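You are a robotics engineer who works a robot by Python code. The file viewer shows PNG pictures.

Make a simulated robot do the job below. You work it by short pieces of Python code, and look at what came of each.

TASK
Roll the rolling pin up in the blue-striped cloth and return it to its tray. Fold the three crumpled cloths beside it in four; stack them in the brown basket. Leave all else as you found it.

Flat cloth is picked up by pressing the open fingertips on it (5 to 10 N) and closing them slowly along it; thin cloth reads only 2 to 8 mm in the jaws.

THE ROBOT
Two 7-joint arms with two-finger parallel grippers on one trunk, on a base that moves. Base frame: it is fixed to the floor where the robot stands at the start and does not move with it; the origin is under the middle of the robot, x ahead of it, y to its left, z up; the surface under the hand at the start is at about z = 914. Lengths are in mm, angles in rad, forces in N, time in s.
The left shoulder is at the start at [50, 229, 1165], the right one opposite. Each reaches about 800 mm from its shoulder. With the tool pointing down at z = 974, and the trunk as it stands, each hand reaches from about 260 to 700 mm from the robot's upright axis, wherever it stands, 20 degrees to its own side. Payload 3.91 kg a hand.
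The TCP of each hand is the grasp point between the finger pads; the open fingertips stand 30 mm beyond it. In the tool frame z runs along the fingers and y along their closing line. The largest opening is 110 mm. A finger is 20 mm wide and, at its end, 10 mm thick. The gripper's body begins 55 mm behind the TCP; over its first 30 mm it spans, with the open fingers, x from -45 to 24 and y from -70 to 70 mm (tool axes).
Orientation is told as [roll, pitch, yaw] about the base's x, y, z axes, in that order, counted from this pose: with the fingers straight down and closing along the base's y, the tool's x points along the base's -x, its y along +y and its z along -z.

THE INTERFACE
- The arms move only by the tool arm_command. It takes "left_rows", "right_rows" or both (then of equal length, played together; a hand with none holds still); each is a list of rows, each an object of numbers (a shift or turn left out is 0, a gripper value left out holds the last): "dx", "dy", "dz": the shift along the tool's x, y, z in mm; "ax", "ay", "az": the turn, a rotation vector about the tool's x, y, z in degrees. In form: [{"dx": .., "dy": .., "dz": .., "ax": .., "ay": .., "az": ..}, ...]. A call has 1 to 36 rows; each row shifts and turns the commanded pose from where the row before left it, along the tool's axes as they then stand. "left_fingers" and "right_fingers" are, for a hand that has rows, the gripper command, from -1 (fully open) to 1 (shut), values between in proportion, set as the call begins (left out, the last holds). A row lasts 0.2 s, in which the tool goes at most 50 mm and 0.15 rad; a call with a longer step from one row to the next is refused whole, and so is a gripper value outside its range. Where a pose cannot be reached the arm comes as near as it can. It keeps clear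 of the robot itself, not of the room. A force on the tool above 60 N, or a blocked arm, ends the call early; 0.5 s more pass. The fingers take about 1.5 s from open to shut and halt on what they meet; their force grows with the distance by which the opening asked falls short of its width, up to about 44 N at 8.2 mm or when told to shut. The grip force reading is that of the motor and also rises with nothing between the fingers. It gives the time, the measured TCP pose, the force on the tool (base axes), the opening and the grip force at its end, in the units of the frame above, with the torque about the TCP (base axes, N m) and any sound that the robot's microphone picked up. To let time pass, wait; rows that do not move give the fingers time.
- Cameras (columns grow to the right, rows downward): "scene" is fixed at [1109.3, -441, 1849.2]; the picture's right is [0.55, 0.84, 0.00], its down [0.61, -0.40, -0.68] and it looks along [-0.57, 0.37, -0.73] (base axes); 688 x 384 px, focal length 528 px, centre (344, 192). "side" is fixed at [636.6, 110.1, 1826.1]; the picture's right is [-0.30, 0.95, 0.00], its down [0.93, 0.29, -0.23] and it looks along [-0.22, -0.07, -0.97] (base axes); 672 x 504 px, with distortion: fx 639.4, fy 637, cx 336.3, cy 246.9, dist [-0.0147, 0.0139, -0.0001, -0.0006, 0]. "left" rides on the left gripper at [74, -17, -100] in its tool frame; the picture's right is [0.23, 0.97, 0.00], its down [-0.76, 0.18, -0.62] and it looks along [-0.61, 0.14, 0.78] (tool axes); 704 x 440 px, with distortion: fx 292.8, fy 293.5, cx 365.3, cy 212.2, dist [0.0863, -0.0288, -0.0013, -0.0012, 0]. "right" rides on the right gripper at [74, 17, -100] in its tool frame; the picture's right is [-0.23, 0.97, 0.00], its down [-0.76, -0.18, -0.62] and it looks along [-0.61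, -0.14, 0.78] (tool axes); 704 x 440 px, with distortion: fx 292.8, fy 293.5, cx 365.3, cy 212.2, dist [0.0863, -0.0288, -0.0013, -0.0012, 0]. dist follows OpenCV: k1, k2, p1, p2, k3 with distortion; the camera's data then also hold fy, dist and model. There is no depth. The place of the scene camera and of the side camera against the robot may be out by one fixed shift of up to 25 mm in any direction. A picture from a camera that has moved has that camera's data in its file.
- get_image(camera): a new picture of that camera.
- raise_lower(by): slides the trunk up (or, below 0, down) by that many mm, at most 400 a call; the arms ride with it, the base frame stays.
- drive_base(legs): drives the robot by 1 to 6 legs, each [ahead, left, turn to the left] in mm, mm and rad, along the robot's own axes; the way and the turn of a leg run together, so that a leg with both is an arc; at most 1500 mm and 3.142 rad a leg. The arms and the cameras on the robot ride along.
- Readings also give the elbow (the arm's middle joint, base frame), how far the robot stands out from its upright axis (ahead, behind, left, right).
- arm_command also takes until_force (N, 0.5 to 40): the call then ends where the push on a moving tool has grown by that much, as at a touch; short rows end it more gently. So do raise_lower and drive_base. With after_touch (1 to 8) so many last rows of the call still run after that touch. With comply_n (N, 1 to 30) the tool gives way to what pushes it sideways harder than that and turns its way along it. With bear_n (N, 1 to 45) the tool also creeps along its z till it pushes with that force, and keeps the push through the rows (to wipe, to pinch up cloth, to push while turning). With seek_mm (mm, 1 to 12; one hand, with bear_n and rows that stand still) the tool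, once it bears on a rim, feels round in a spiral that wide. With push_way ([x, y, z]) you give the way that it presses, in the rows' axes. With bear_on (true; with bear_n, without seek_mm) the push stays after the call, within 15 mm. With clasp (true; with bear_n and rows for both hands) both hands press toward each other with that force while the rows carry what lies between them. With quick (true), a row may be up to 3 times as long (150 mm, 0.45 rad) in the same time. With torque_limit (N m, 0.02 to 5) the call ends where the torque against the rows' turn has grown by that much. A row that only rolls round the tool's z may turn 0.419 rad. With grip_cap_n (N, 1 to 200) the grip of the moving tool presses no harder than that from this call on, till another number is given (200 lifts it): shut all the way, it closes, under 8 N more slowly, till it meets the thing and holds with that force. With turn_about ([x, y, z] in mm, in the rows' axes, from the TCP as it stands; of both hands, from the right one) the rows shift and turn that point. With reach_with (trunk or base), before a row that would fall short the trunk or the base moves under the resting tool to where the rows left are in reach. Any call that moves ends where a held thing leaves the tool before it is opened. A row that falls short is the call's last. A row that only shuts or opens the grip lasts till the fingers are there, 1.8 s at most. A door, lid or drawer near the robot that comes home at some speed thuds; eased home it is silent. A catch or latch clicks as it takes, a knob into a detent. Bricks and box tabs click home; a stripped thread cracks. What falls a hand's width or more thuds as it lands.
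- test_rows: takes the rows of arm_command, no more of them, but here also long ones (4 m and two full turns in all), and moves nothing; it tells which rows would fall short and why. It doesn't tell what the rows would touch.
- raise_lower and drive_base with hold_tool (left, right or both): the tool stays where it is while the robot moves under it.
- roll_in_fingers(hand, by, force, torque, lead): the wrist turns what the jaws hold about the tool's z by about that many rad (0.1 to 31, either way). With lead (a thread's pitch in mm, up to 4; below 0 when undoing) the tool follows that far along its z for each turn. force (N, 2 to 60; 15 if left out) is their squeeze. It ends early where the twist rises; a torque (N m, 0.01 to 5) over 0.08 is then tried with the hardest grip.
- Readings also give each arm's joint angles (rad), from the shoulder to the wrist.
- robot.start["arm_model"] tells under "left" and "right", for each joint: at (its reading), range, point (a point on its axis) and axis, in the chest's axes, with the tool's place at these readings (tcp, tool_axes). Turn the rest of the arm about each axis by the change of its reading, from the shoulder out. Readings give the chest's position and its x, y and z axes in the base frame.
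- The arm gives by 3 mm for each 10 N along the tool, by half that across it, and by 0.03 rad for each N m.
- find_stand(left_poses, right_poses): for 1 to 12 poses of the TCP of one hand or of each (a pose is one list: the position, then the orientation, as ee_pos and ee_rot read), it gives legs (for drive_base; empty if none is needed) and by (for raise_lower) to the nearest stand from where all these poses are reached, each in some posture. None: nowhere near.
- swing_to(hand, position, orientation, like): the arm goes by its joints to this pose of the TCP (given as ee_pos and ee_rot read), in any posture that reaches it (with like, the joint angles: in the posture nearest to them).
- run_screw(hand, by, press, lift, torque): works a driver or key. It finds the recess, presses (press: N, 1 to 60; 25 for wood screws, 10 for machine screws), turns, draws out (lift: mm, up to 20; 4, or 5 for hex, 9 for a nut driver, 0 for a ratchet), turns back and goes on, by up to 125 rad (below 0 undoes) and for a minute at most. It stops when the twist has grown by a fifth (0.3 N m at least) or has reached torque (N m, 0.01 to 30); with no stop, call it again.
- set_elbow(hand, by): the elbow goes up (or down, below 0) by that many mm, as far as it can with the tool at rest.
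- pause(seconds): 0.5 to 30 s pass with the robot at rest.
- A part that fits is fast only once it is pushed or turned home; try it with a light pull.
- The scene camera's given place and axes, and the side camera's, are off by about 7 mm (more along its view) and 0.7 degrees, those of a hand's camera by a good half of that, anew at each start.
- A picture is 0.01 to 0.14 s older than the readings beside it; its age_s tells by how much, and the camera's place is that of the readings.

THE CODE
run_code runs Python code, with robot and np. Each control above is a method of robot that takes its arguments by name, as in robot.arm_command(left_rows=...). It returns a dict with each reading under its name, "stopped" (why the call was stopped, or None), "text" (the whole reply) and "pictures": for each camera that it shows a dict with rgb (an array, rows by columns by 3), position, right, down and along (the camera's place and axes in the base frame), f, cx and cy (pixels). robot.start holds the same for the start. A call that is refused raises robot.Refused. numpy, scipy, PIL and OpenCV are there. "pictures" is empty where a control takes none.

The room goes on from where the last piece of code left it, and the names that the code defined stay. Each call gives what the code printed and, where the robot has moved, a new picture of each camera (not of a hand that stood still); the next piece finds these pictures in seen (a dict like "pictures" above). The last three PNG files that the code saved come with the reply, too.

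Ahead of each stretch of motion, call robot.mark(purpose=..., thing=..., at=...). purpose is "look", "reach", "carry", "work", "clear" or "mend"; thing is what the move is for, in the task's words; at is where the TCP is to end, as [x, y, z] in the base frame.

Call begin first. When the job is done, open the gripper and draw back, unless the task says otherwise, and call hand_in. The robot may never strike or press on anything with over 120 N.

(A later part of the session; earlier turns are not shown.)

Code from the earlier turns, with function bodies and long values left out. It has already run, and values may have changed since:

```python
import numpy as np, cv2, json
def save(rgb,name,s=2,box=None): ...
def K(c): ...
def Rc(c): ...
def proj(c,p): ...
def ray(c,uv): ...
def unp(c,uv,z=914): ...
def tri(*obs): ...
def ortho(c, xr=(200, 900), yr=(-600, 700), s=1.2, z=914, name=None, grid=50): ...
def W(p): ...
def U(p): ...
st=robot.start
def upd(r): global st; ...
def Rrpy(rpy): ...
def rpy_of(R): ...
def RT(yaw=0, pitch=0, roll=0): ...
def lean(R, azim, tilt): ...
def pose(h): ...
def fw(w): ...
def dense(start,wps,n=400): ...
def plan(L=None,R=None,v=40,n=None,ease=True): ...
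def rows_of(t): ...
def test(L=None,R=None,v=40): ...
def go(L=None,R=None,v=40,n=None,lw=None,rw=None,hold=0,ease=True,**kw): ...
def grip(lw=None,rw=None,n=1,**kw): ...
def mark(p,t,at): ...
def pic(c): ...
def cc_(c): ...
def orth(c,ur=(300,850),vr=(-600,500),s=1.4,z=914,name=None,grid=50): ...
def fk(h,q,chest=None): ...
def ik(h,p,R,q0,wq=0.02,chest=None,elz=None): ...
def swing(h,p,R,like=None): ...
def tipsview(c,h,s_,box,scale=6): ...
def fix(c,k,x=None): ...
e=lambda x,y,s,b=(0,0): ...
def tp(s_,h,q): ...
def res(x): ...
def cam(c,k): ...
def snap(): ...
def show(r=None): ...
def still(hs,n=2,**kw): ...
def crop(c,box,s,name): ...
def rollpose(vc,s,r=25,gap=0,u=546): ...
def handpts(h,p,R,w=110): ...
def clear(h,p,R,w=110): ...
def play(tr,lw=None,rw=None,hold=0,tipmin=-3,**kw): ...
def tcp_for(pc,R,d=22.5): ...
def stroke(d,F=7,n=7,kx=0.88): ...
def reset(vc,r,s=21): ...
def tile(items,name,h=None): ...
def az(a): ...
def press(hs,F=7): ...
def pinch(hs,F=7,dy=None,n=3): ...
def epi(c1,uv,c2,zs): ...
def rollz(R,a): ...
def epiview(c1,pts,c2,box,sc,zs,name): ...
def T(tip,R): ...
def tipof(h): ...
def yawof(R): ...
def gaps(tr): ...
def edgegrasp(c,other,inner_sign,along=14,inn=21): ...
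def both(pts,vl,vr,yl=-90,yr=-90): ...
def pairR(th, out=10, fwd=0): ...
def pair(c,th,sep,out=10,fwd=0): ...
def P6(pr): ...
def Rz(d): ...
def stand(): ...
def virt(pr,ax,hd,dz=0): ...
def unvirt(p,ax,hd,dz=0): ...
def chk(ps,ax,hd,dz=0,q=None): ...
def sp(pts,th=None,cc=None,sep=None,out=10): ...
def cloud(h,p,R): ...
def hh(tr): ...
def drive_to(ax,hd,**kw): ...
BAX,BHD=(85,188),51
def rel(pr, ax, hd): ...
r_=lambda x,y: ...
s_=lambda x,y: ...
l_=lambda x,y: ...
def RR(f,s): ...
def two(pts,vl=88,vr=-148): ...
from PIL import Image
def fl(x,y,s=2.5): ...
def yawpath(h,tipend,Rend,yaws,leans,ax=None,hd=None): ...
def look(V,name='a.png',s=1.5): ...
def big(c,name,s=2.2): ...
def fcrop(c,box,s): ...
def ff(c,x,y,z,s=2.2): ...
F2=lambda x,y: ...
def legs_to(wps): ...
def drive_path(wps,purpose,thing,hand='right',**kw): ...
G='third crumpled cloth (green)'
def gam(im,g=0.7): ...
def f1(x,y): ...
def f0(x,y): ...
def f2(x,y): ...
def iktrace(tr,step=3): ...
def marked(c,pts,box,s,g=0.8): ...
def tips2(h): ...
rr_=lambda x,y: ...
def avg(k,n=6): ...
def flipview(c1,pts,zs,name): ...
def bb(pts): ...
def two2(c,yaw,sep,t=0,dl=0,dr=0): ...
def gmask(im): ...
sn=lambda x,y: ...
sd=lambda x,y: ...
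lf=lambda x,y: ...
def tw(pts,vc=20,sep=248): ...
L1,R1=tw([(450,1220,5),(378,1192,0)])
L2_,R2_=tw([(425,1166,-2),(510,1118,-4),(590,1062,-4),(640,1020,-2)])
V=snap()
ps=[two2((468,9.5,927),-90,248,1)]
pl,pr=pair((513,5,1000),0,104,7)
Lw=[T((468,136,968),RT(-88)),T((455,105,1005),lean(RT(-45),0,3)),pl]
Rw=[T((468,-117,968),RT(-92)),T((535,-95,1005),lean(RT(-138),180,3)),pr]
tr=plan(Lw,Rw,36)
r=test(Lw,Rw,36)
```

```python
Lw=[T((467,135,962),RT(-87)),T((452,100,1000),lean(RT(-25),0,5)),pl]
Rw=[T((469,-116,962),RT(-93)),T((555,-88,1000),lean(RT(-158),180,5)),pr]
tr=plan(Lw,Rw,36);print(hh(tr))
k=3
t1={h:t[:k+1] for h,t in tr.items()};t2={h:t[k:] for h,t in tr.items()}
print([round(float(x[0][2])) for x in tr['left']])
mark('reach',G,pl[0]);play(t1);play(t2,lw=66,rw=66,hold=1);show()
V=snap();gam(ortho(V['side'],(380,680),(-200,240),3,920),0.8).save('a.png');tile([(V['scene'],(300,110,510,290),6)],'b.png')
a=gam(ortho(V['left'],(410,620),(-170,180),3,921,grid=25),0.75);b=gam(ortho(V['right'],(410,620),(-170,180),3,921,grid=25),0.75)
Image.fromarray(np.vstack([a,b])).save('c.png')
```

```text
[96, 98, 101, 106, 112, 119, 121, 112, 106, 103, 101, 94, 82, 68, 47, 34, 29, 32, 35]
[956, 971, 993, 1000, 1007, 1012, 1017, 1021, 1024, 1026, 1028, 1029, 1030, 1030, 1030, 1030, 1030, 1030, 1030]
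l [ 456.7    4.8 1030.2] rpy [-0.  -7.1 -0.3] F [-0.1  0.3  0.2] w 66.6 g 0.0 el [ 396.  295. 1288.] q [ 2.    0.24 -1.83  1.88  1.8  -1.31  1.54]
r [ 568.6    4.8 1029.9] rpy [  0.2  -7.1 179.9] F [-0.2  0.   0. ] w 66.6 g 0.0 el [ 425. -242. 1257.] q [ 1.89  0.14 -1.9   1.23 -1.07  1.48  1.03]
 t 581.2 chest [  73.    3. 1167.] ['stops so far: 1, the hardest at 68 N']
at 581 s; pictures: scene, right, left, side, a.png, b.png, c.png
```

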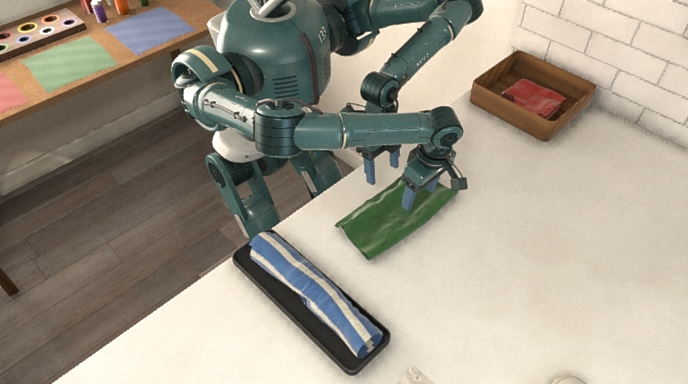

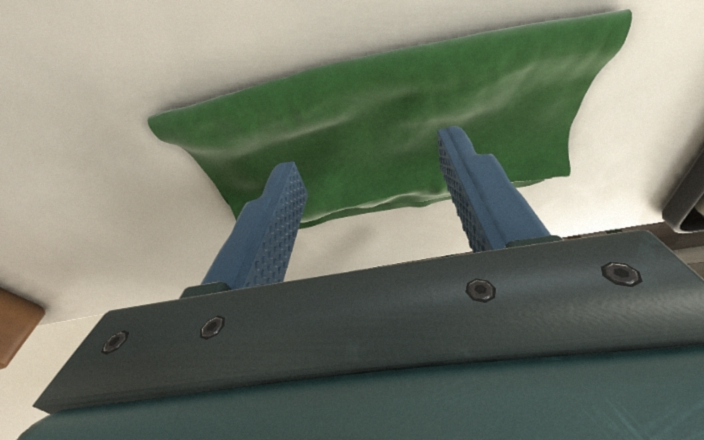

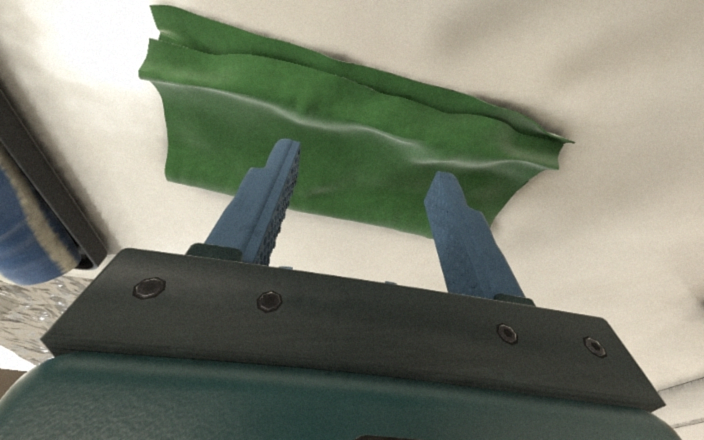

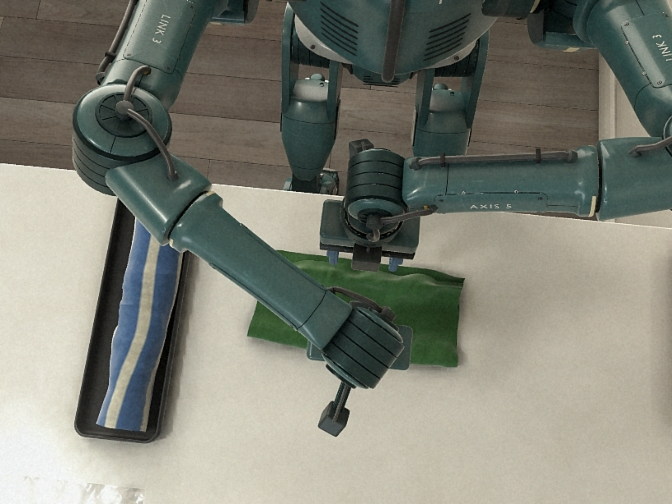

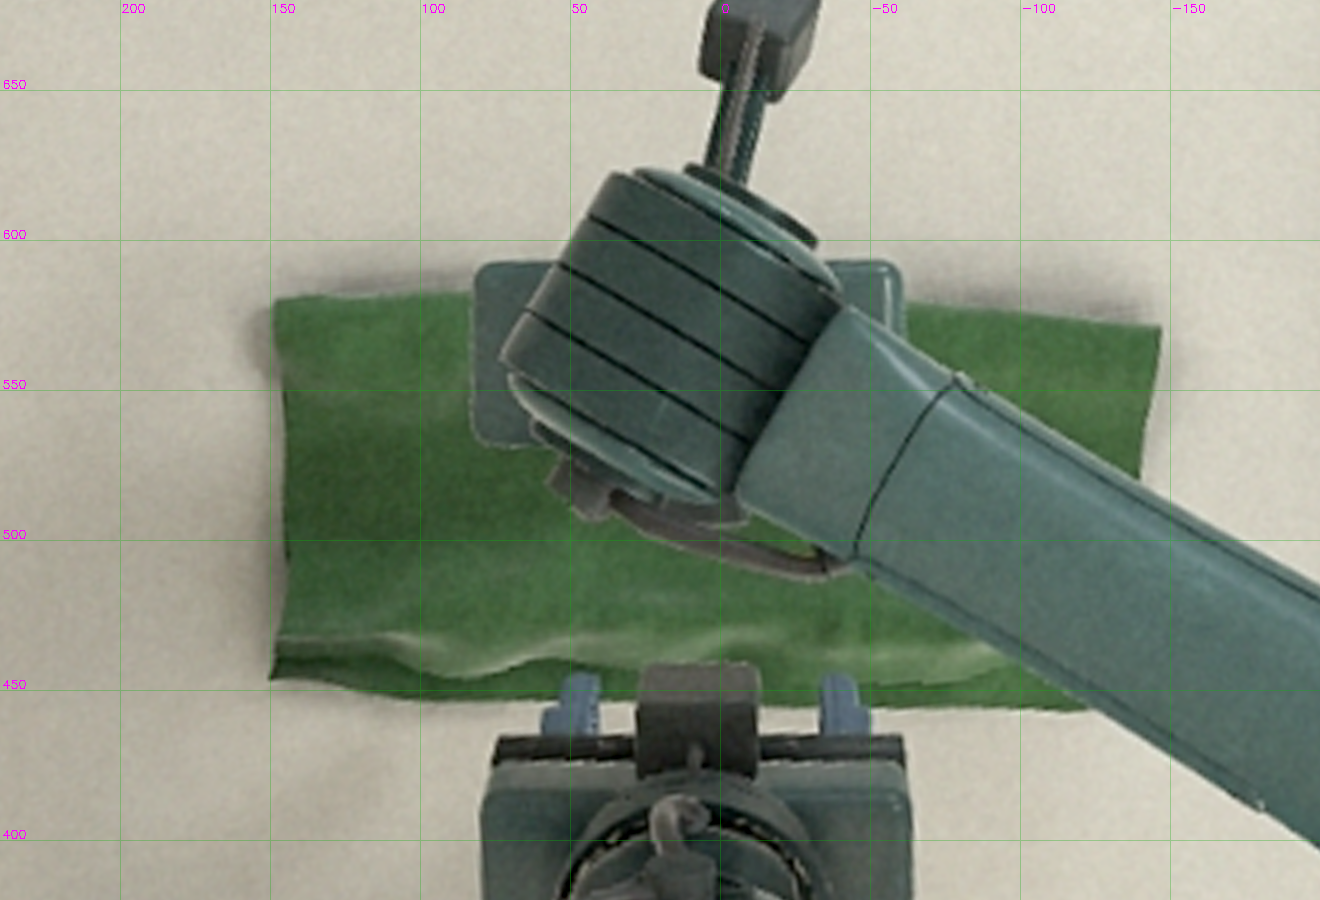

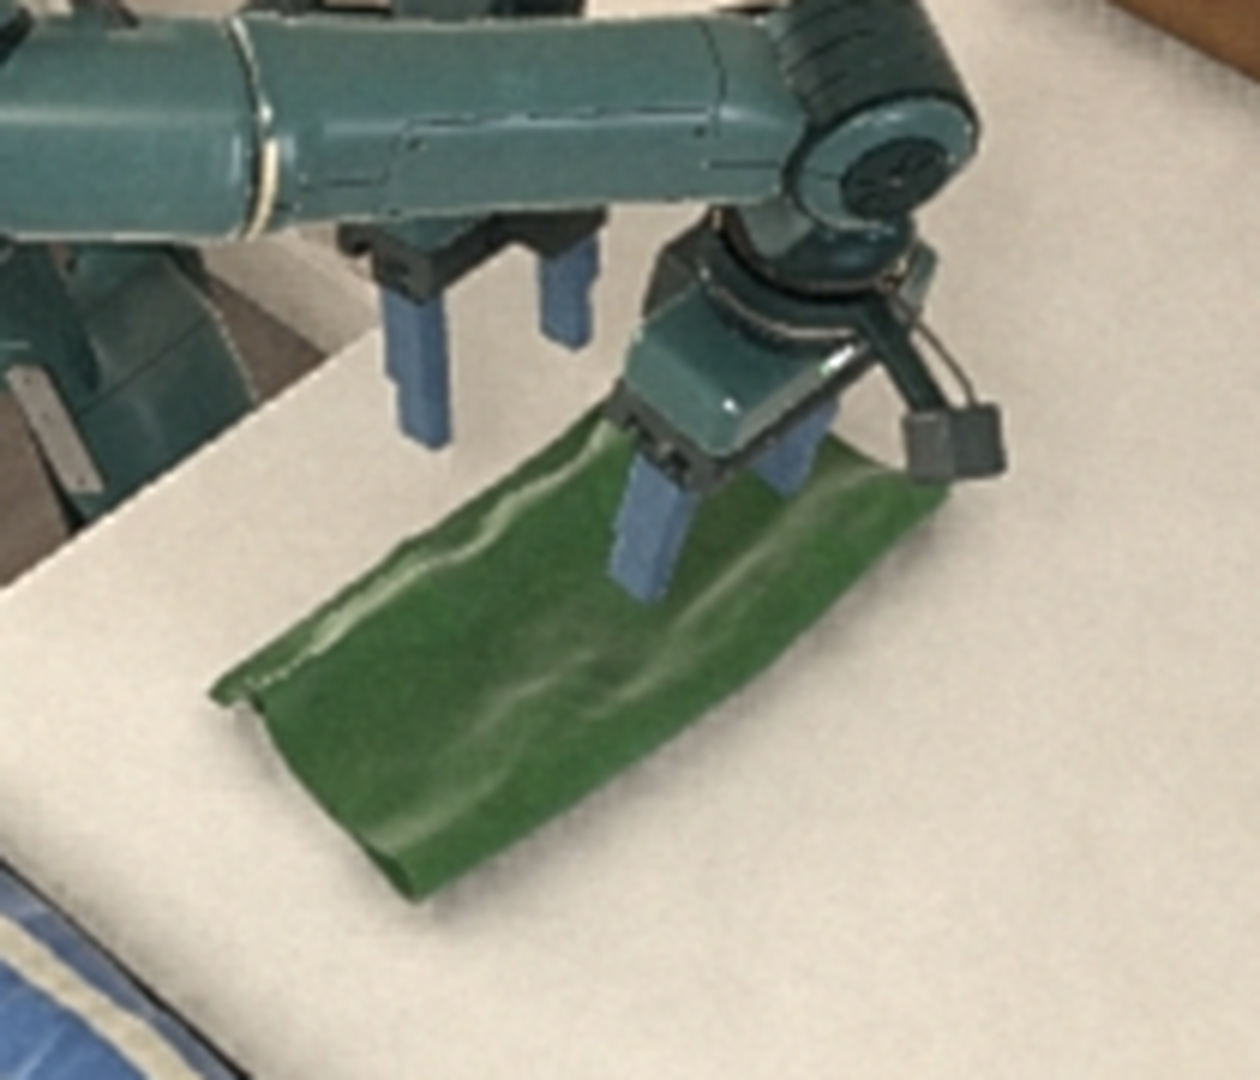

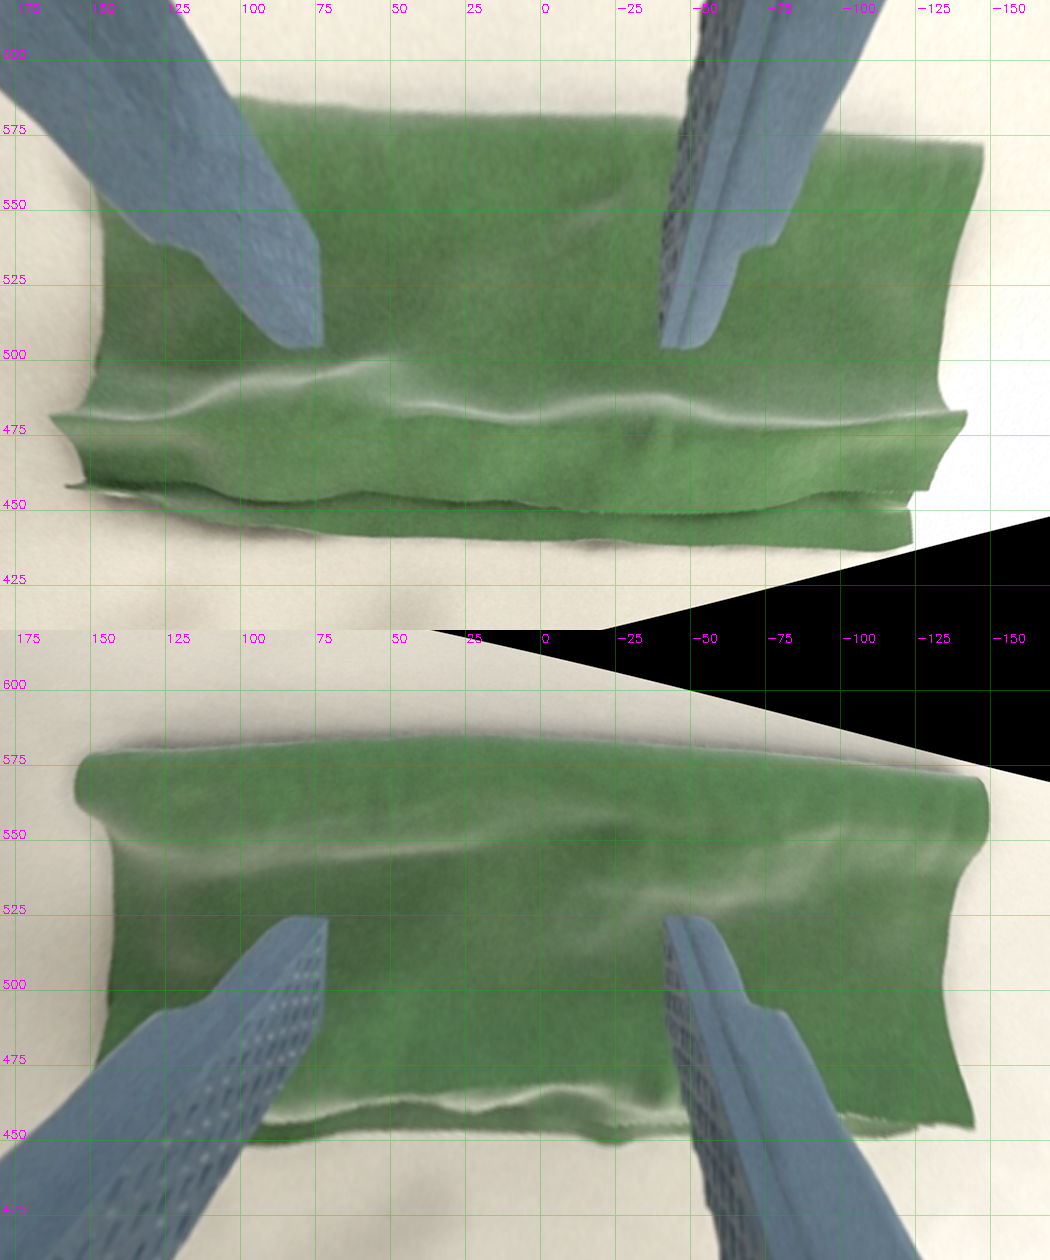

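```python
SEP=95;cen=np.array([516,6.5]);th=-2.5
pl,pr=pair((*cen,923),th,SEP,7)
tr=plan([pl],[pr],n=5);print(hh(tr))
mark('reach',G,pl[0]);play(tr)
mark('work',G,pl[0]);pinch(['left','right'],8,n=5)
if min(st['left_width'],st['right_width'])>3.3:
    pl,pr=pair((*cen,992),th,SEP,7)
    mark('work',G,pl[0]);go([pl],[pr],v=22,hold=1);show()
V=snap();tile([(V['left'],(130,20,600,290),2),(V['right'],(130,20,600,290),2)],'a.png');tile([(V['scene'],(320,110,510,290),6)],'b.png')
```

```text
[36, 35, 33, 30, 27, 26]
l [465.9   8.4 946.8] rpy [ 0.4 -7.  -2.4] F [-0.8 -0.4  6. ] w 65.5 g 0.0 el [ 413.  287. 1245.] q [ 1.85  0.21 -1.96  1.86  1.63 -1.18  1.54]
r [566.3   4.3 946.2] rpy [ -0.3  -6.4 177.5] F [ 0.3 -0.8  8.1] w 66.6 g 0.1 el [ 433. -241. 1221.] q [ 1.77  0.13 -2.    1.27 -1.14  1.3   1.08]
 t 584.6 chest [  72.    3. 1167.] ['stops so far: 1, the hardest at 68 N']
l [466.2   8.6 946.6] rpy [-0.1 -7.1 -2.2] F [-0.1  1.1  7.9] w 8.5 g 20.9 el [ 413.  289. 1243.] q [ 1.85  0.22 -1.96  1.86  1.62 -1.18  1.54]
r [565.7   5.1 946.3] rpy [ -0.4  -6.7 177.6] F [-1.2 -0.2  9.2] w 3.2 g 22.2 el [ 433. -239. 1220.] q [ 1.77  0.13 -2.    1.27 -1.14  1.31  1.08]
 t 589.4 chest [  72.    3. 1167.] ['stops so far: 1, the hardest at 68 N']
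at 589 s; pictures: scene, right, left, side, a.png, b.png
```

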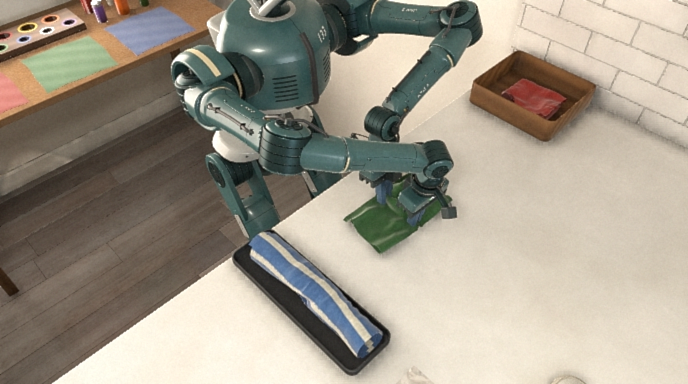

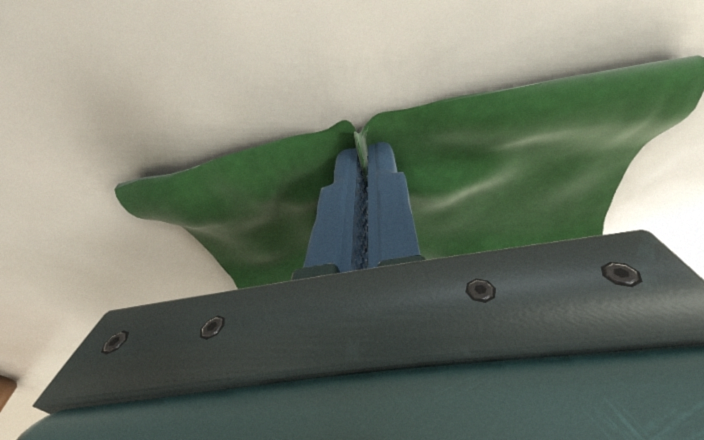

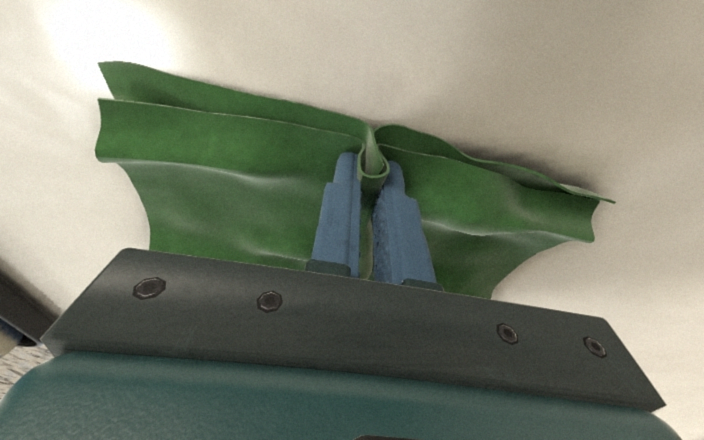

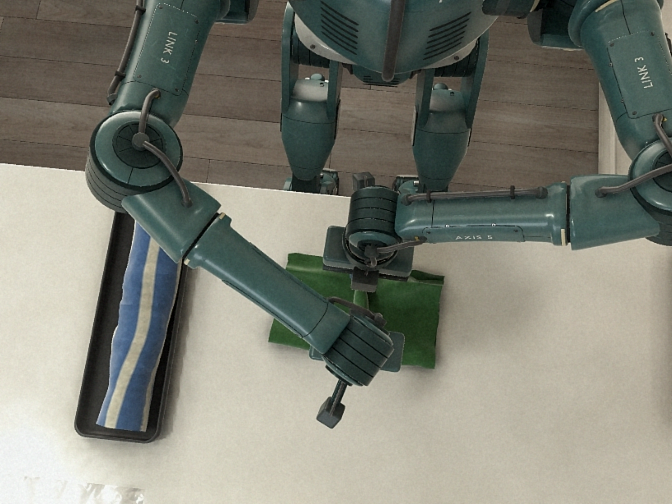

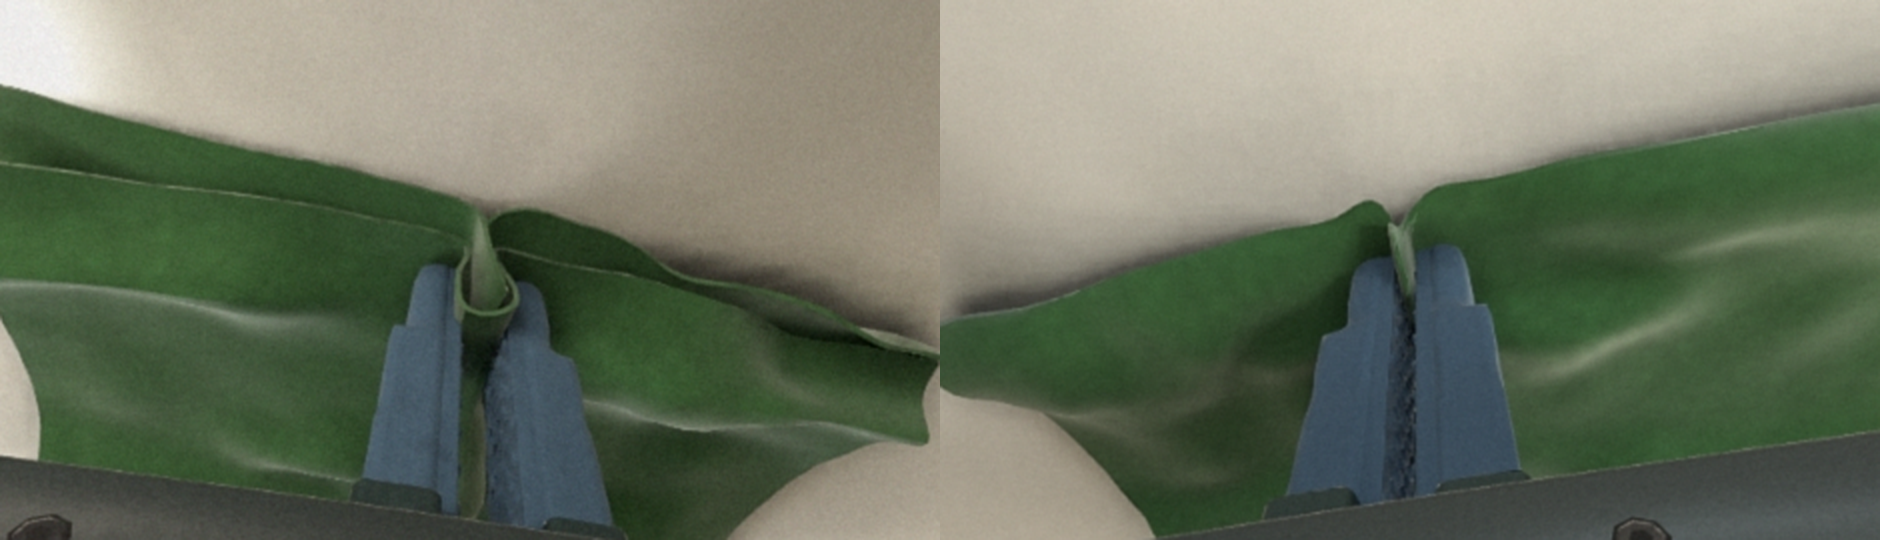

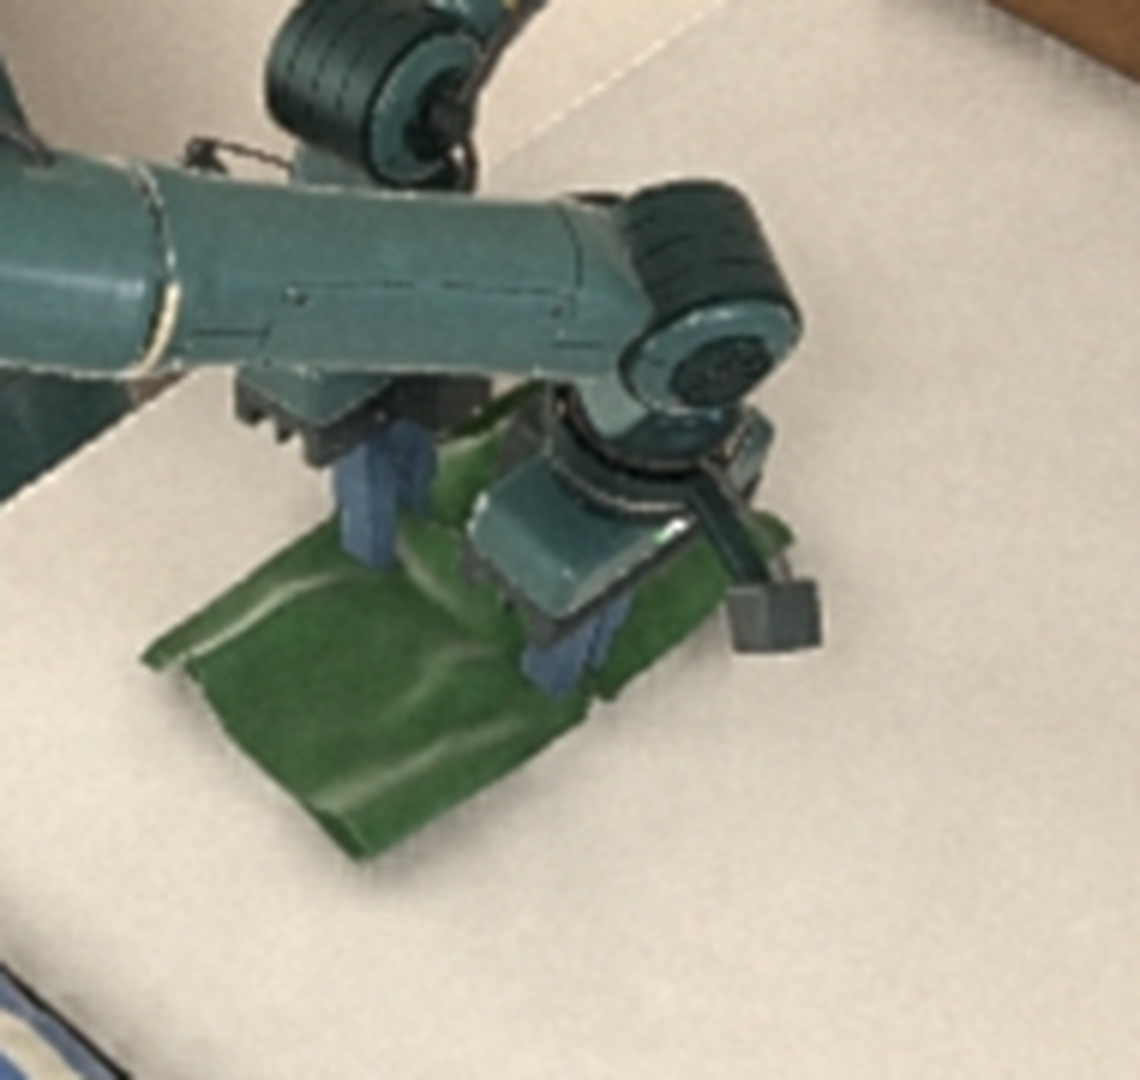

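```python
pl,pr=pair((*cen,1000),th,SEP,7)
mark('work',G,pl[0]);go([pl],[pr],v=20,hold=1);show()
V=snap();tile([(V['left'],(180,0,560,290),2.5),(V['right'],(180,0,560,290),2.5)],'a.png');tile([(V['scene'],(330,110,500,280),6)],'b.png')
```

```text
l [ 465.5    9.2 1026.7] rpy [ 0.  -6.4 -2.8] F [-0.   0.3 -0.3] w 8.5 g 20.2 el [ 397.  300. 1282.] q [ 1.98  0.26 -1.83  1.85  1.8  -1.31  1.46]
r [ 567.5    3.7 1024.6] rpy [  0.1  -7.3 177.4] F [-0.3 -0.1 -0.5] w 3.2 g 22.4 el [ 424. -244. 1256.] q [ 1.89  0.14 -1.92  1.25 -1.06  1.46  1.07]
 t 591.8 chest [  73.    3. 1166.] ['stops so far: 1, the hardest at 68 N']
at 592 s; pictures: scene, right, left, side, a.png, b.png
```

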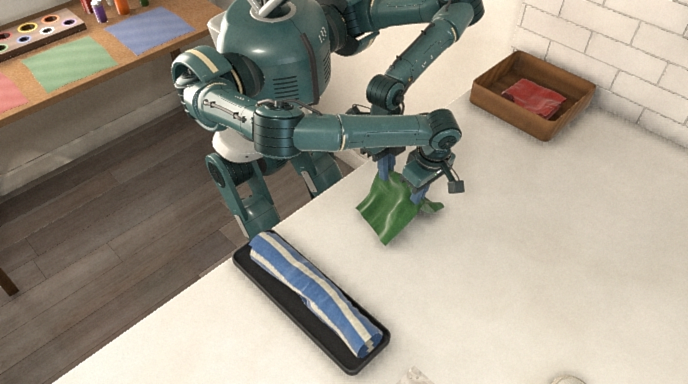

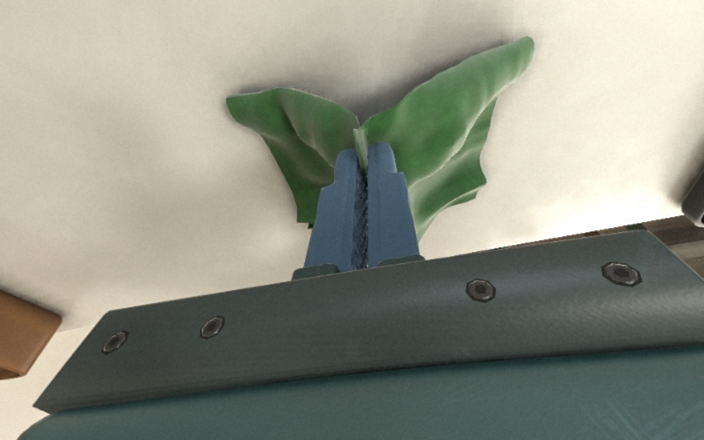

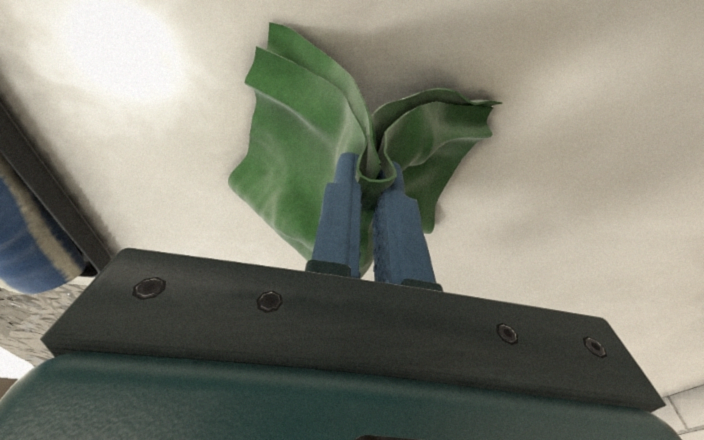

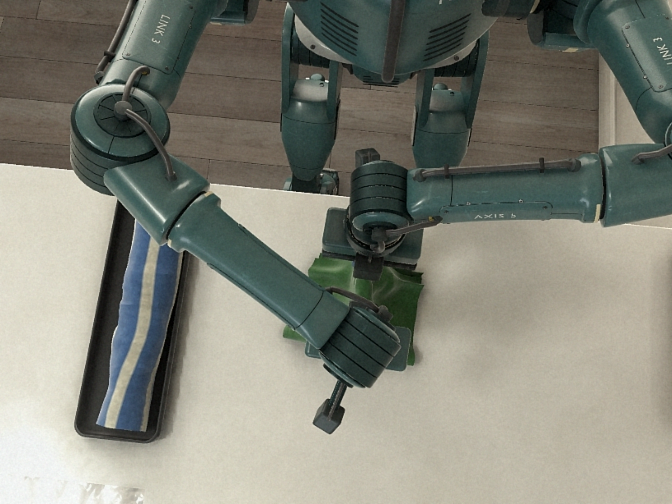

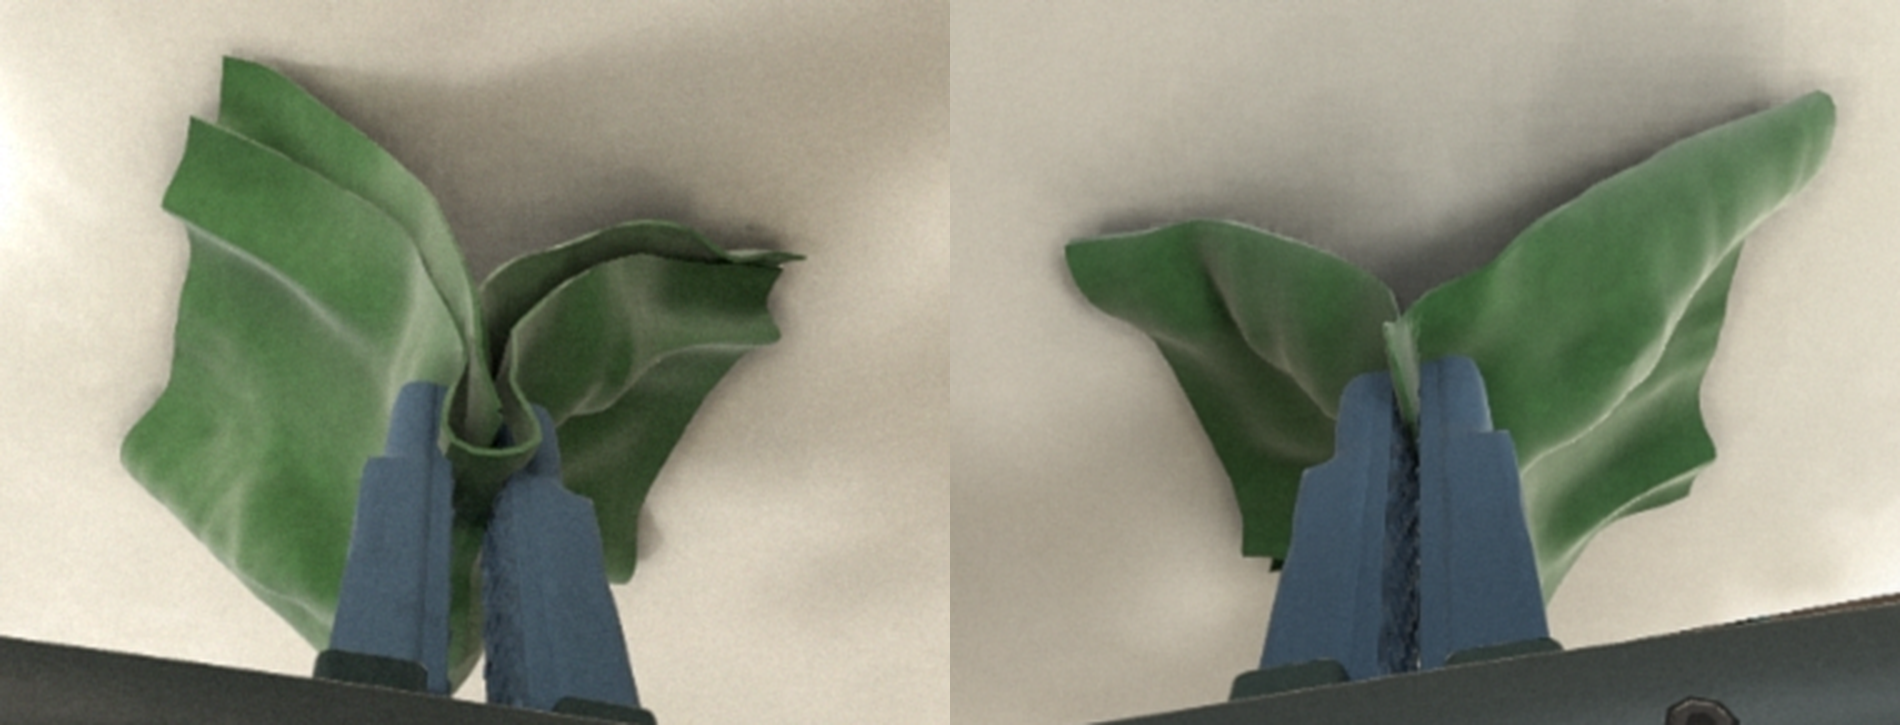

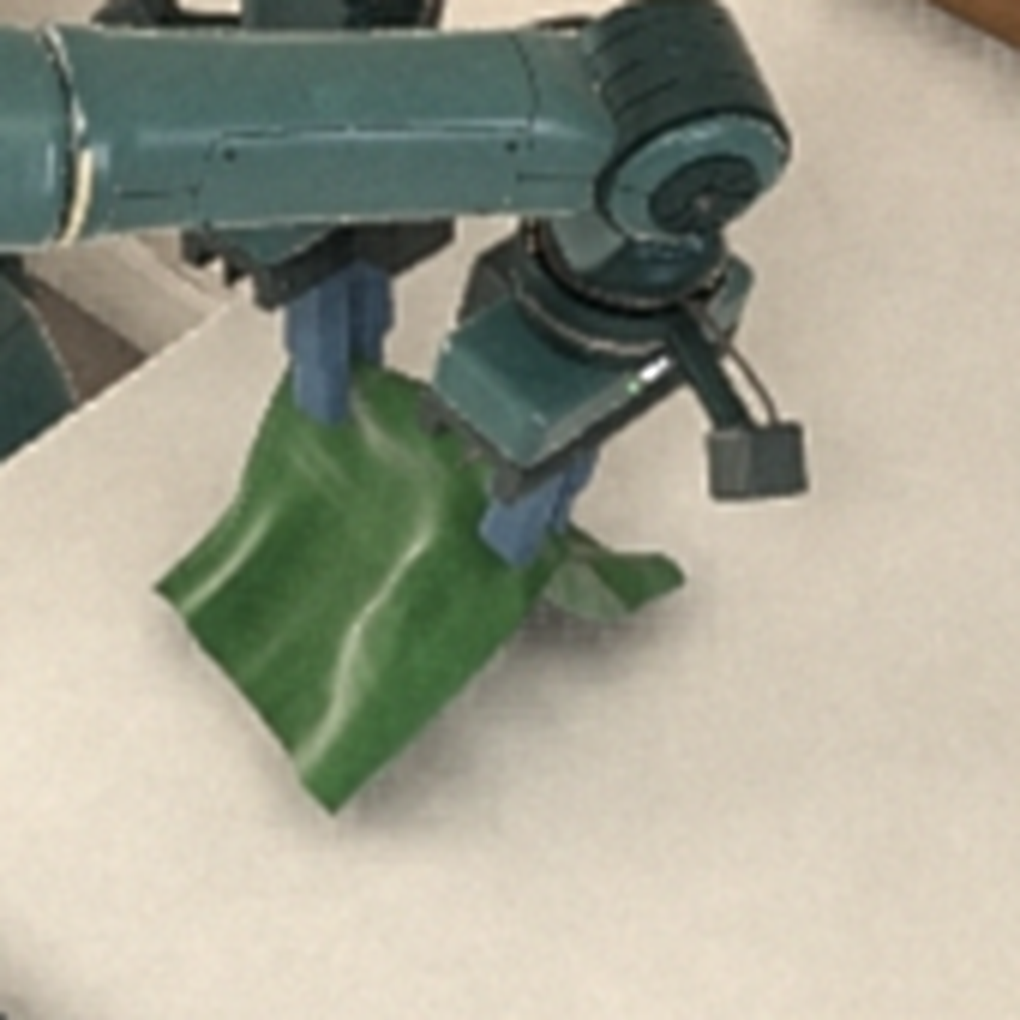

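```python
tg=pair((505,408,1112),0,SEP,9,15)
pl,pr=virt(tg[0],BAX,BHD),virt(tg[1],BAX,BHD)
print(pl[0].round(),pr[0].round())
m=pair((514,6,1060),-6,SEP,7.5,2)
Lw=[m[0],pl];Rw=[m[1],pr]
tr=plan(Lw,Rw,24);print(hh(tr),gaps(tr));iktrace(tr,4);r=test(Lw,Rw,24)
tile([(avg('scene'),(460,40,610,150),9)],'b.png')
if 'every row' in r['text'] and min(hh(tr))>15:
    mark('carry',G,pl[0]);play(tr,hold=1);show()
V=snap();tile([(V['left'],(180,0,560,290),2.5),(V['right'],(180,0,560,290),2.5)],'a.png');tile([(V['scene'],(300,70,470,240),6)],'c.png')
```

```text
[ 472. -140. 1141.] [ 540. -220. 1141.]
[26, 26, 27, 28, 28, 27, 27, 26, 25, 25, 25, 25, 26, 27, 29, 31, 33] [95, 95, 96, 96, 95, 94, 92, 91, 90, 89, 89, 89, 89, 90, 92, 94, 95]
0 | [ 1.98  0.26 -1.83  1.85  1.8  -1.31  1.46] 0.0 0.0 el[ 398.  300. 1282.] p[ 465.    9. 1027.] | [ 1.89  0.14 -1.92  1.24 -1.06  1.46  1.07] 0.0 0.0 el[ 425. -243. 1256.] p[ 567.    4. 1025.]
4 | [ 2.08  0.26 -1.74  1.81  1.9  -1.44  1.34] 0.0 0.0 el[ 383.  300. 1312.] p[ 463.   10. 1092.] | [ 1.99  0.18 -1.86  1.24 -0.98  1.54  1.12] 0.0 0.0 el[ 413. -256. 1286.] p[ 565.   -1. 1092.]
8 | [ 2.11  0.18 -1.69  1.74  1.9  -1.51  1.09] 0.0 0.0 el[ 382.  275. 1323.] p[ 464.  -13. 1120.] | [ 2.07  0.37 -1.87  1.41 -0.95  1.46  1.37] 0.0 0.0 el[ 392. -312. 1304.] p[ 558.  -40. 1120.]
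12 | [ 2.13 -0.01 -1.65  1.55  1.87 -1.55  0.84] 0.0 0.0 el[ 382.  216. 1328.] p[ 467.  -73. 1137.] | [ 2.16  0.66 -1.91  1.62 -0.98  1.4   1.54] 0.0 0.0 el[ 348. -396. 1303.] p[ 549. -125. 1137.]
16 | [ 2.12 -0.23 -1.63  1.3   1.84 -1.56  0.6 ] 0.0 0.0 el[ 373.  149. 1321.] p[ 472. -140. 1141.] | [ 2.23  0.95 -1.95  1.73 -1.03  1.42  1.59] 0.0 0.0 el[ 292. -463. 1280.] p[ 540. -220. 1141.]
16 | [ 2.12 -0.23 -1.63  1.3   1.84 -1.56  0.6 ] 0.0 0.0 el[ 373.  149. 1321.] p[ 472. -140. 1141.] | [ 2.23  0.95 -1.95  1.73 -1.03  1.42  1.59] 0.0 0.0 el[ 292. -463. 1280.] p[ 540. -220. 1141.]
every row is in reach
l [ 471.5 -140.5 1140.1] rpy [ 15.6  -9.1 -52. ] F [-0.1  0.4  0. ] w 8.3 g 20.2 el [ 373.  149. 1321.] q [ 2.12 -0.23 -1.63  1.32  1.82 -1.56  0.62]
r [ 539.  -219.7 1141.2] rpy [-15.   -8.5 132.5] F [ 0.1 -0.  -0.2] w 3.2 g 22.5 el [ 292. -463. 1281.] q [ 2.23  0.95 -1.95  1.73 -1.04  1.42  1.6 ]
 t 595.6 chest [  73.    3. 1167.] ['stops so far: 1, the hardest at 68 N']
at 596 s; pictures: scene, right, left, side, b.png, a.png, c.png
```

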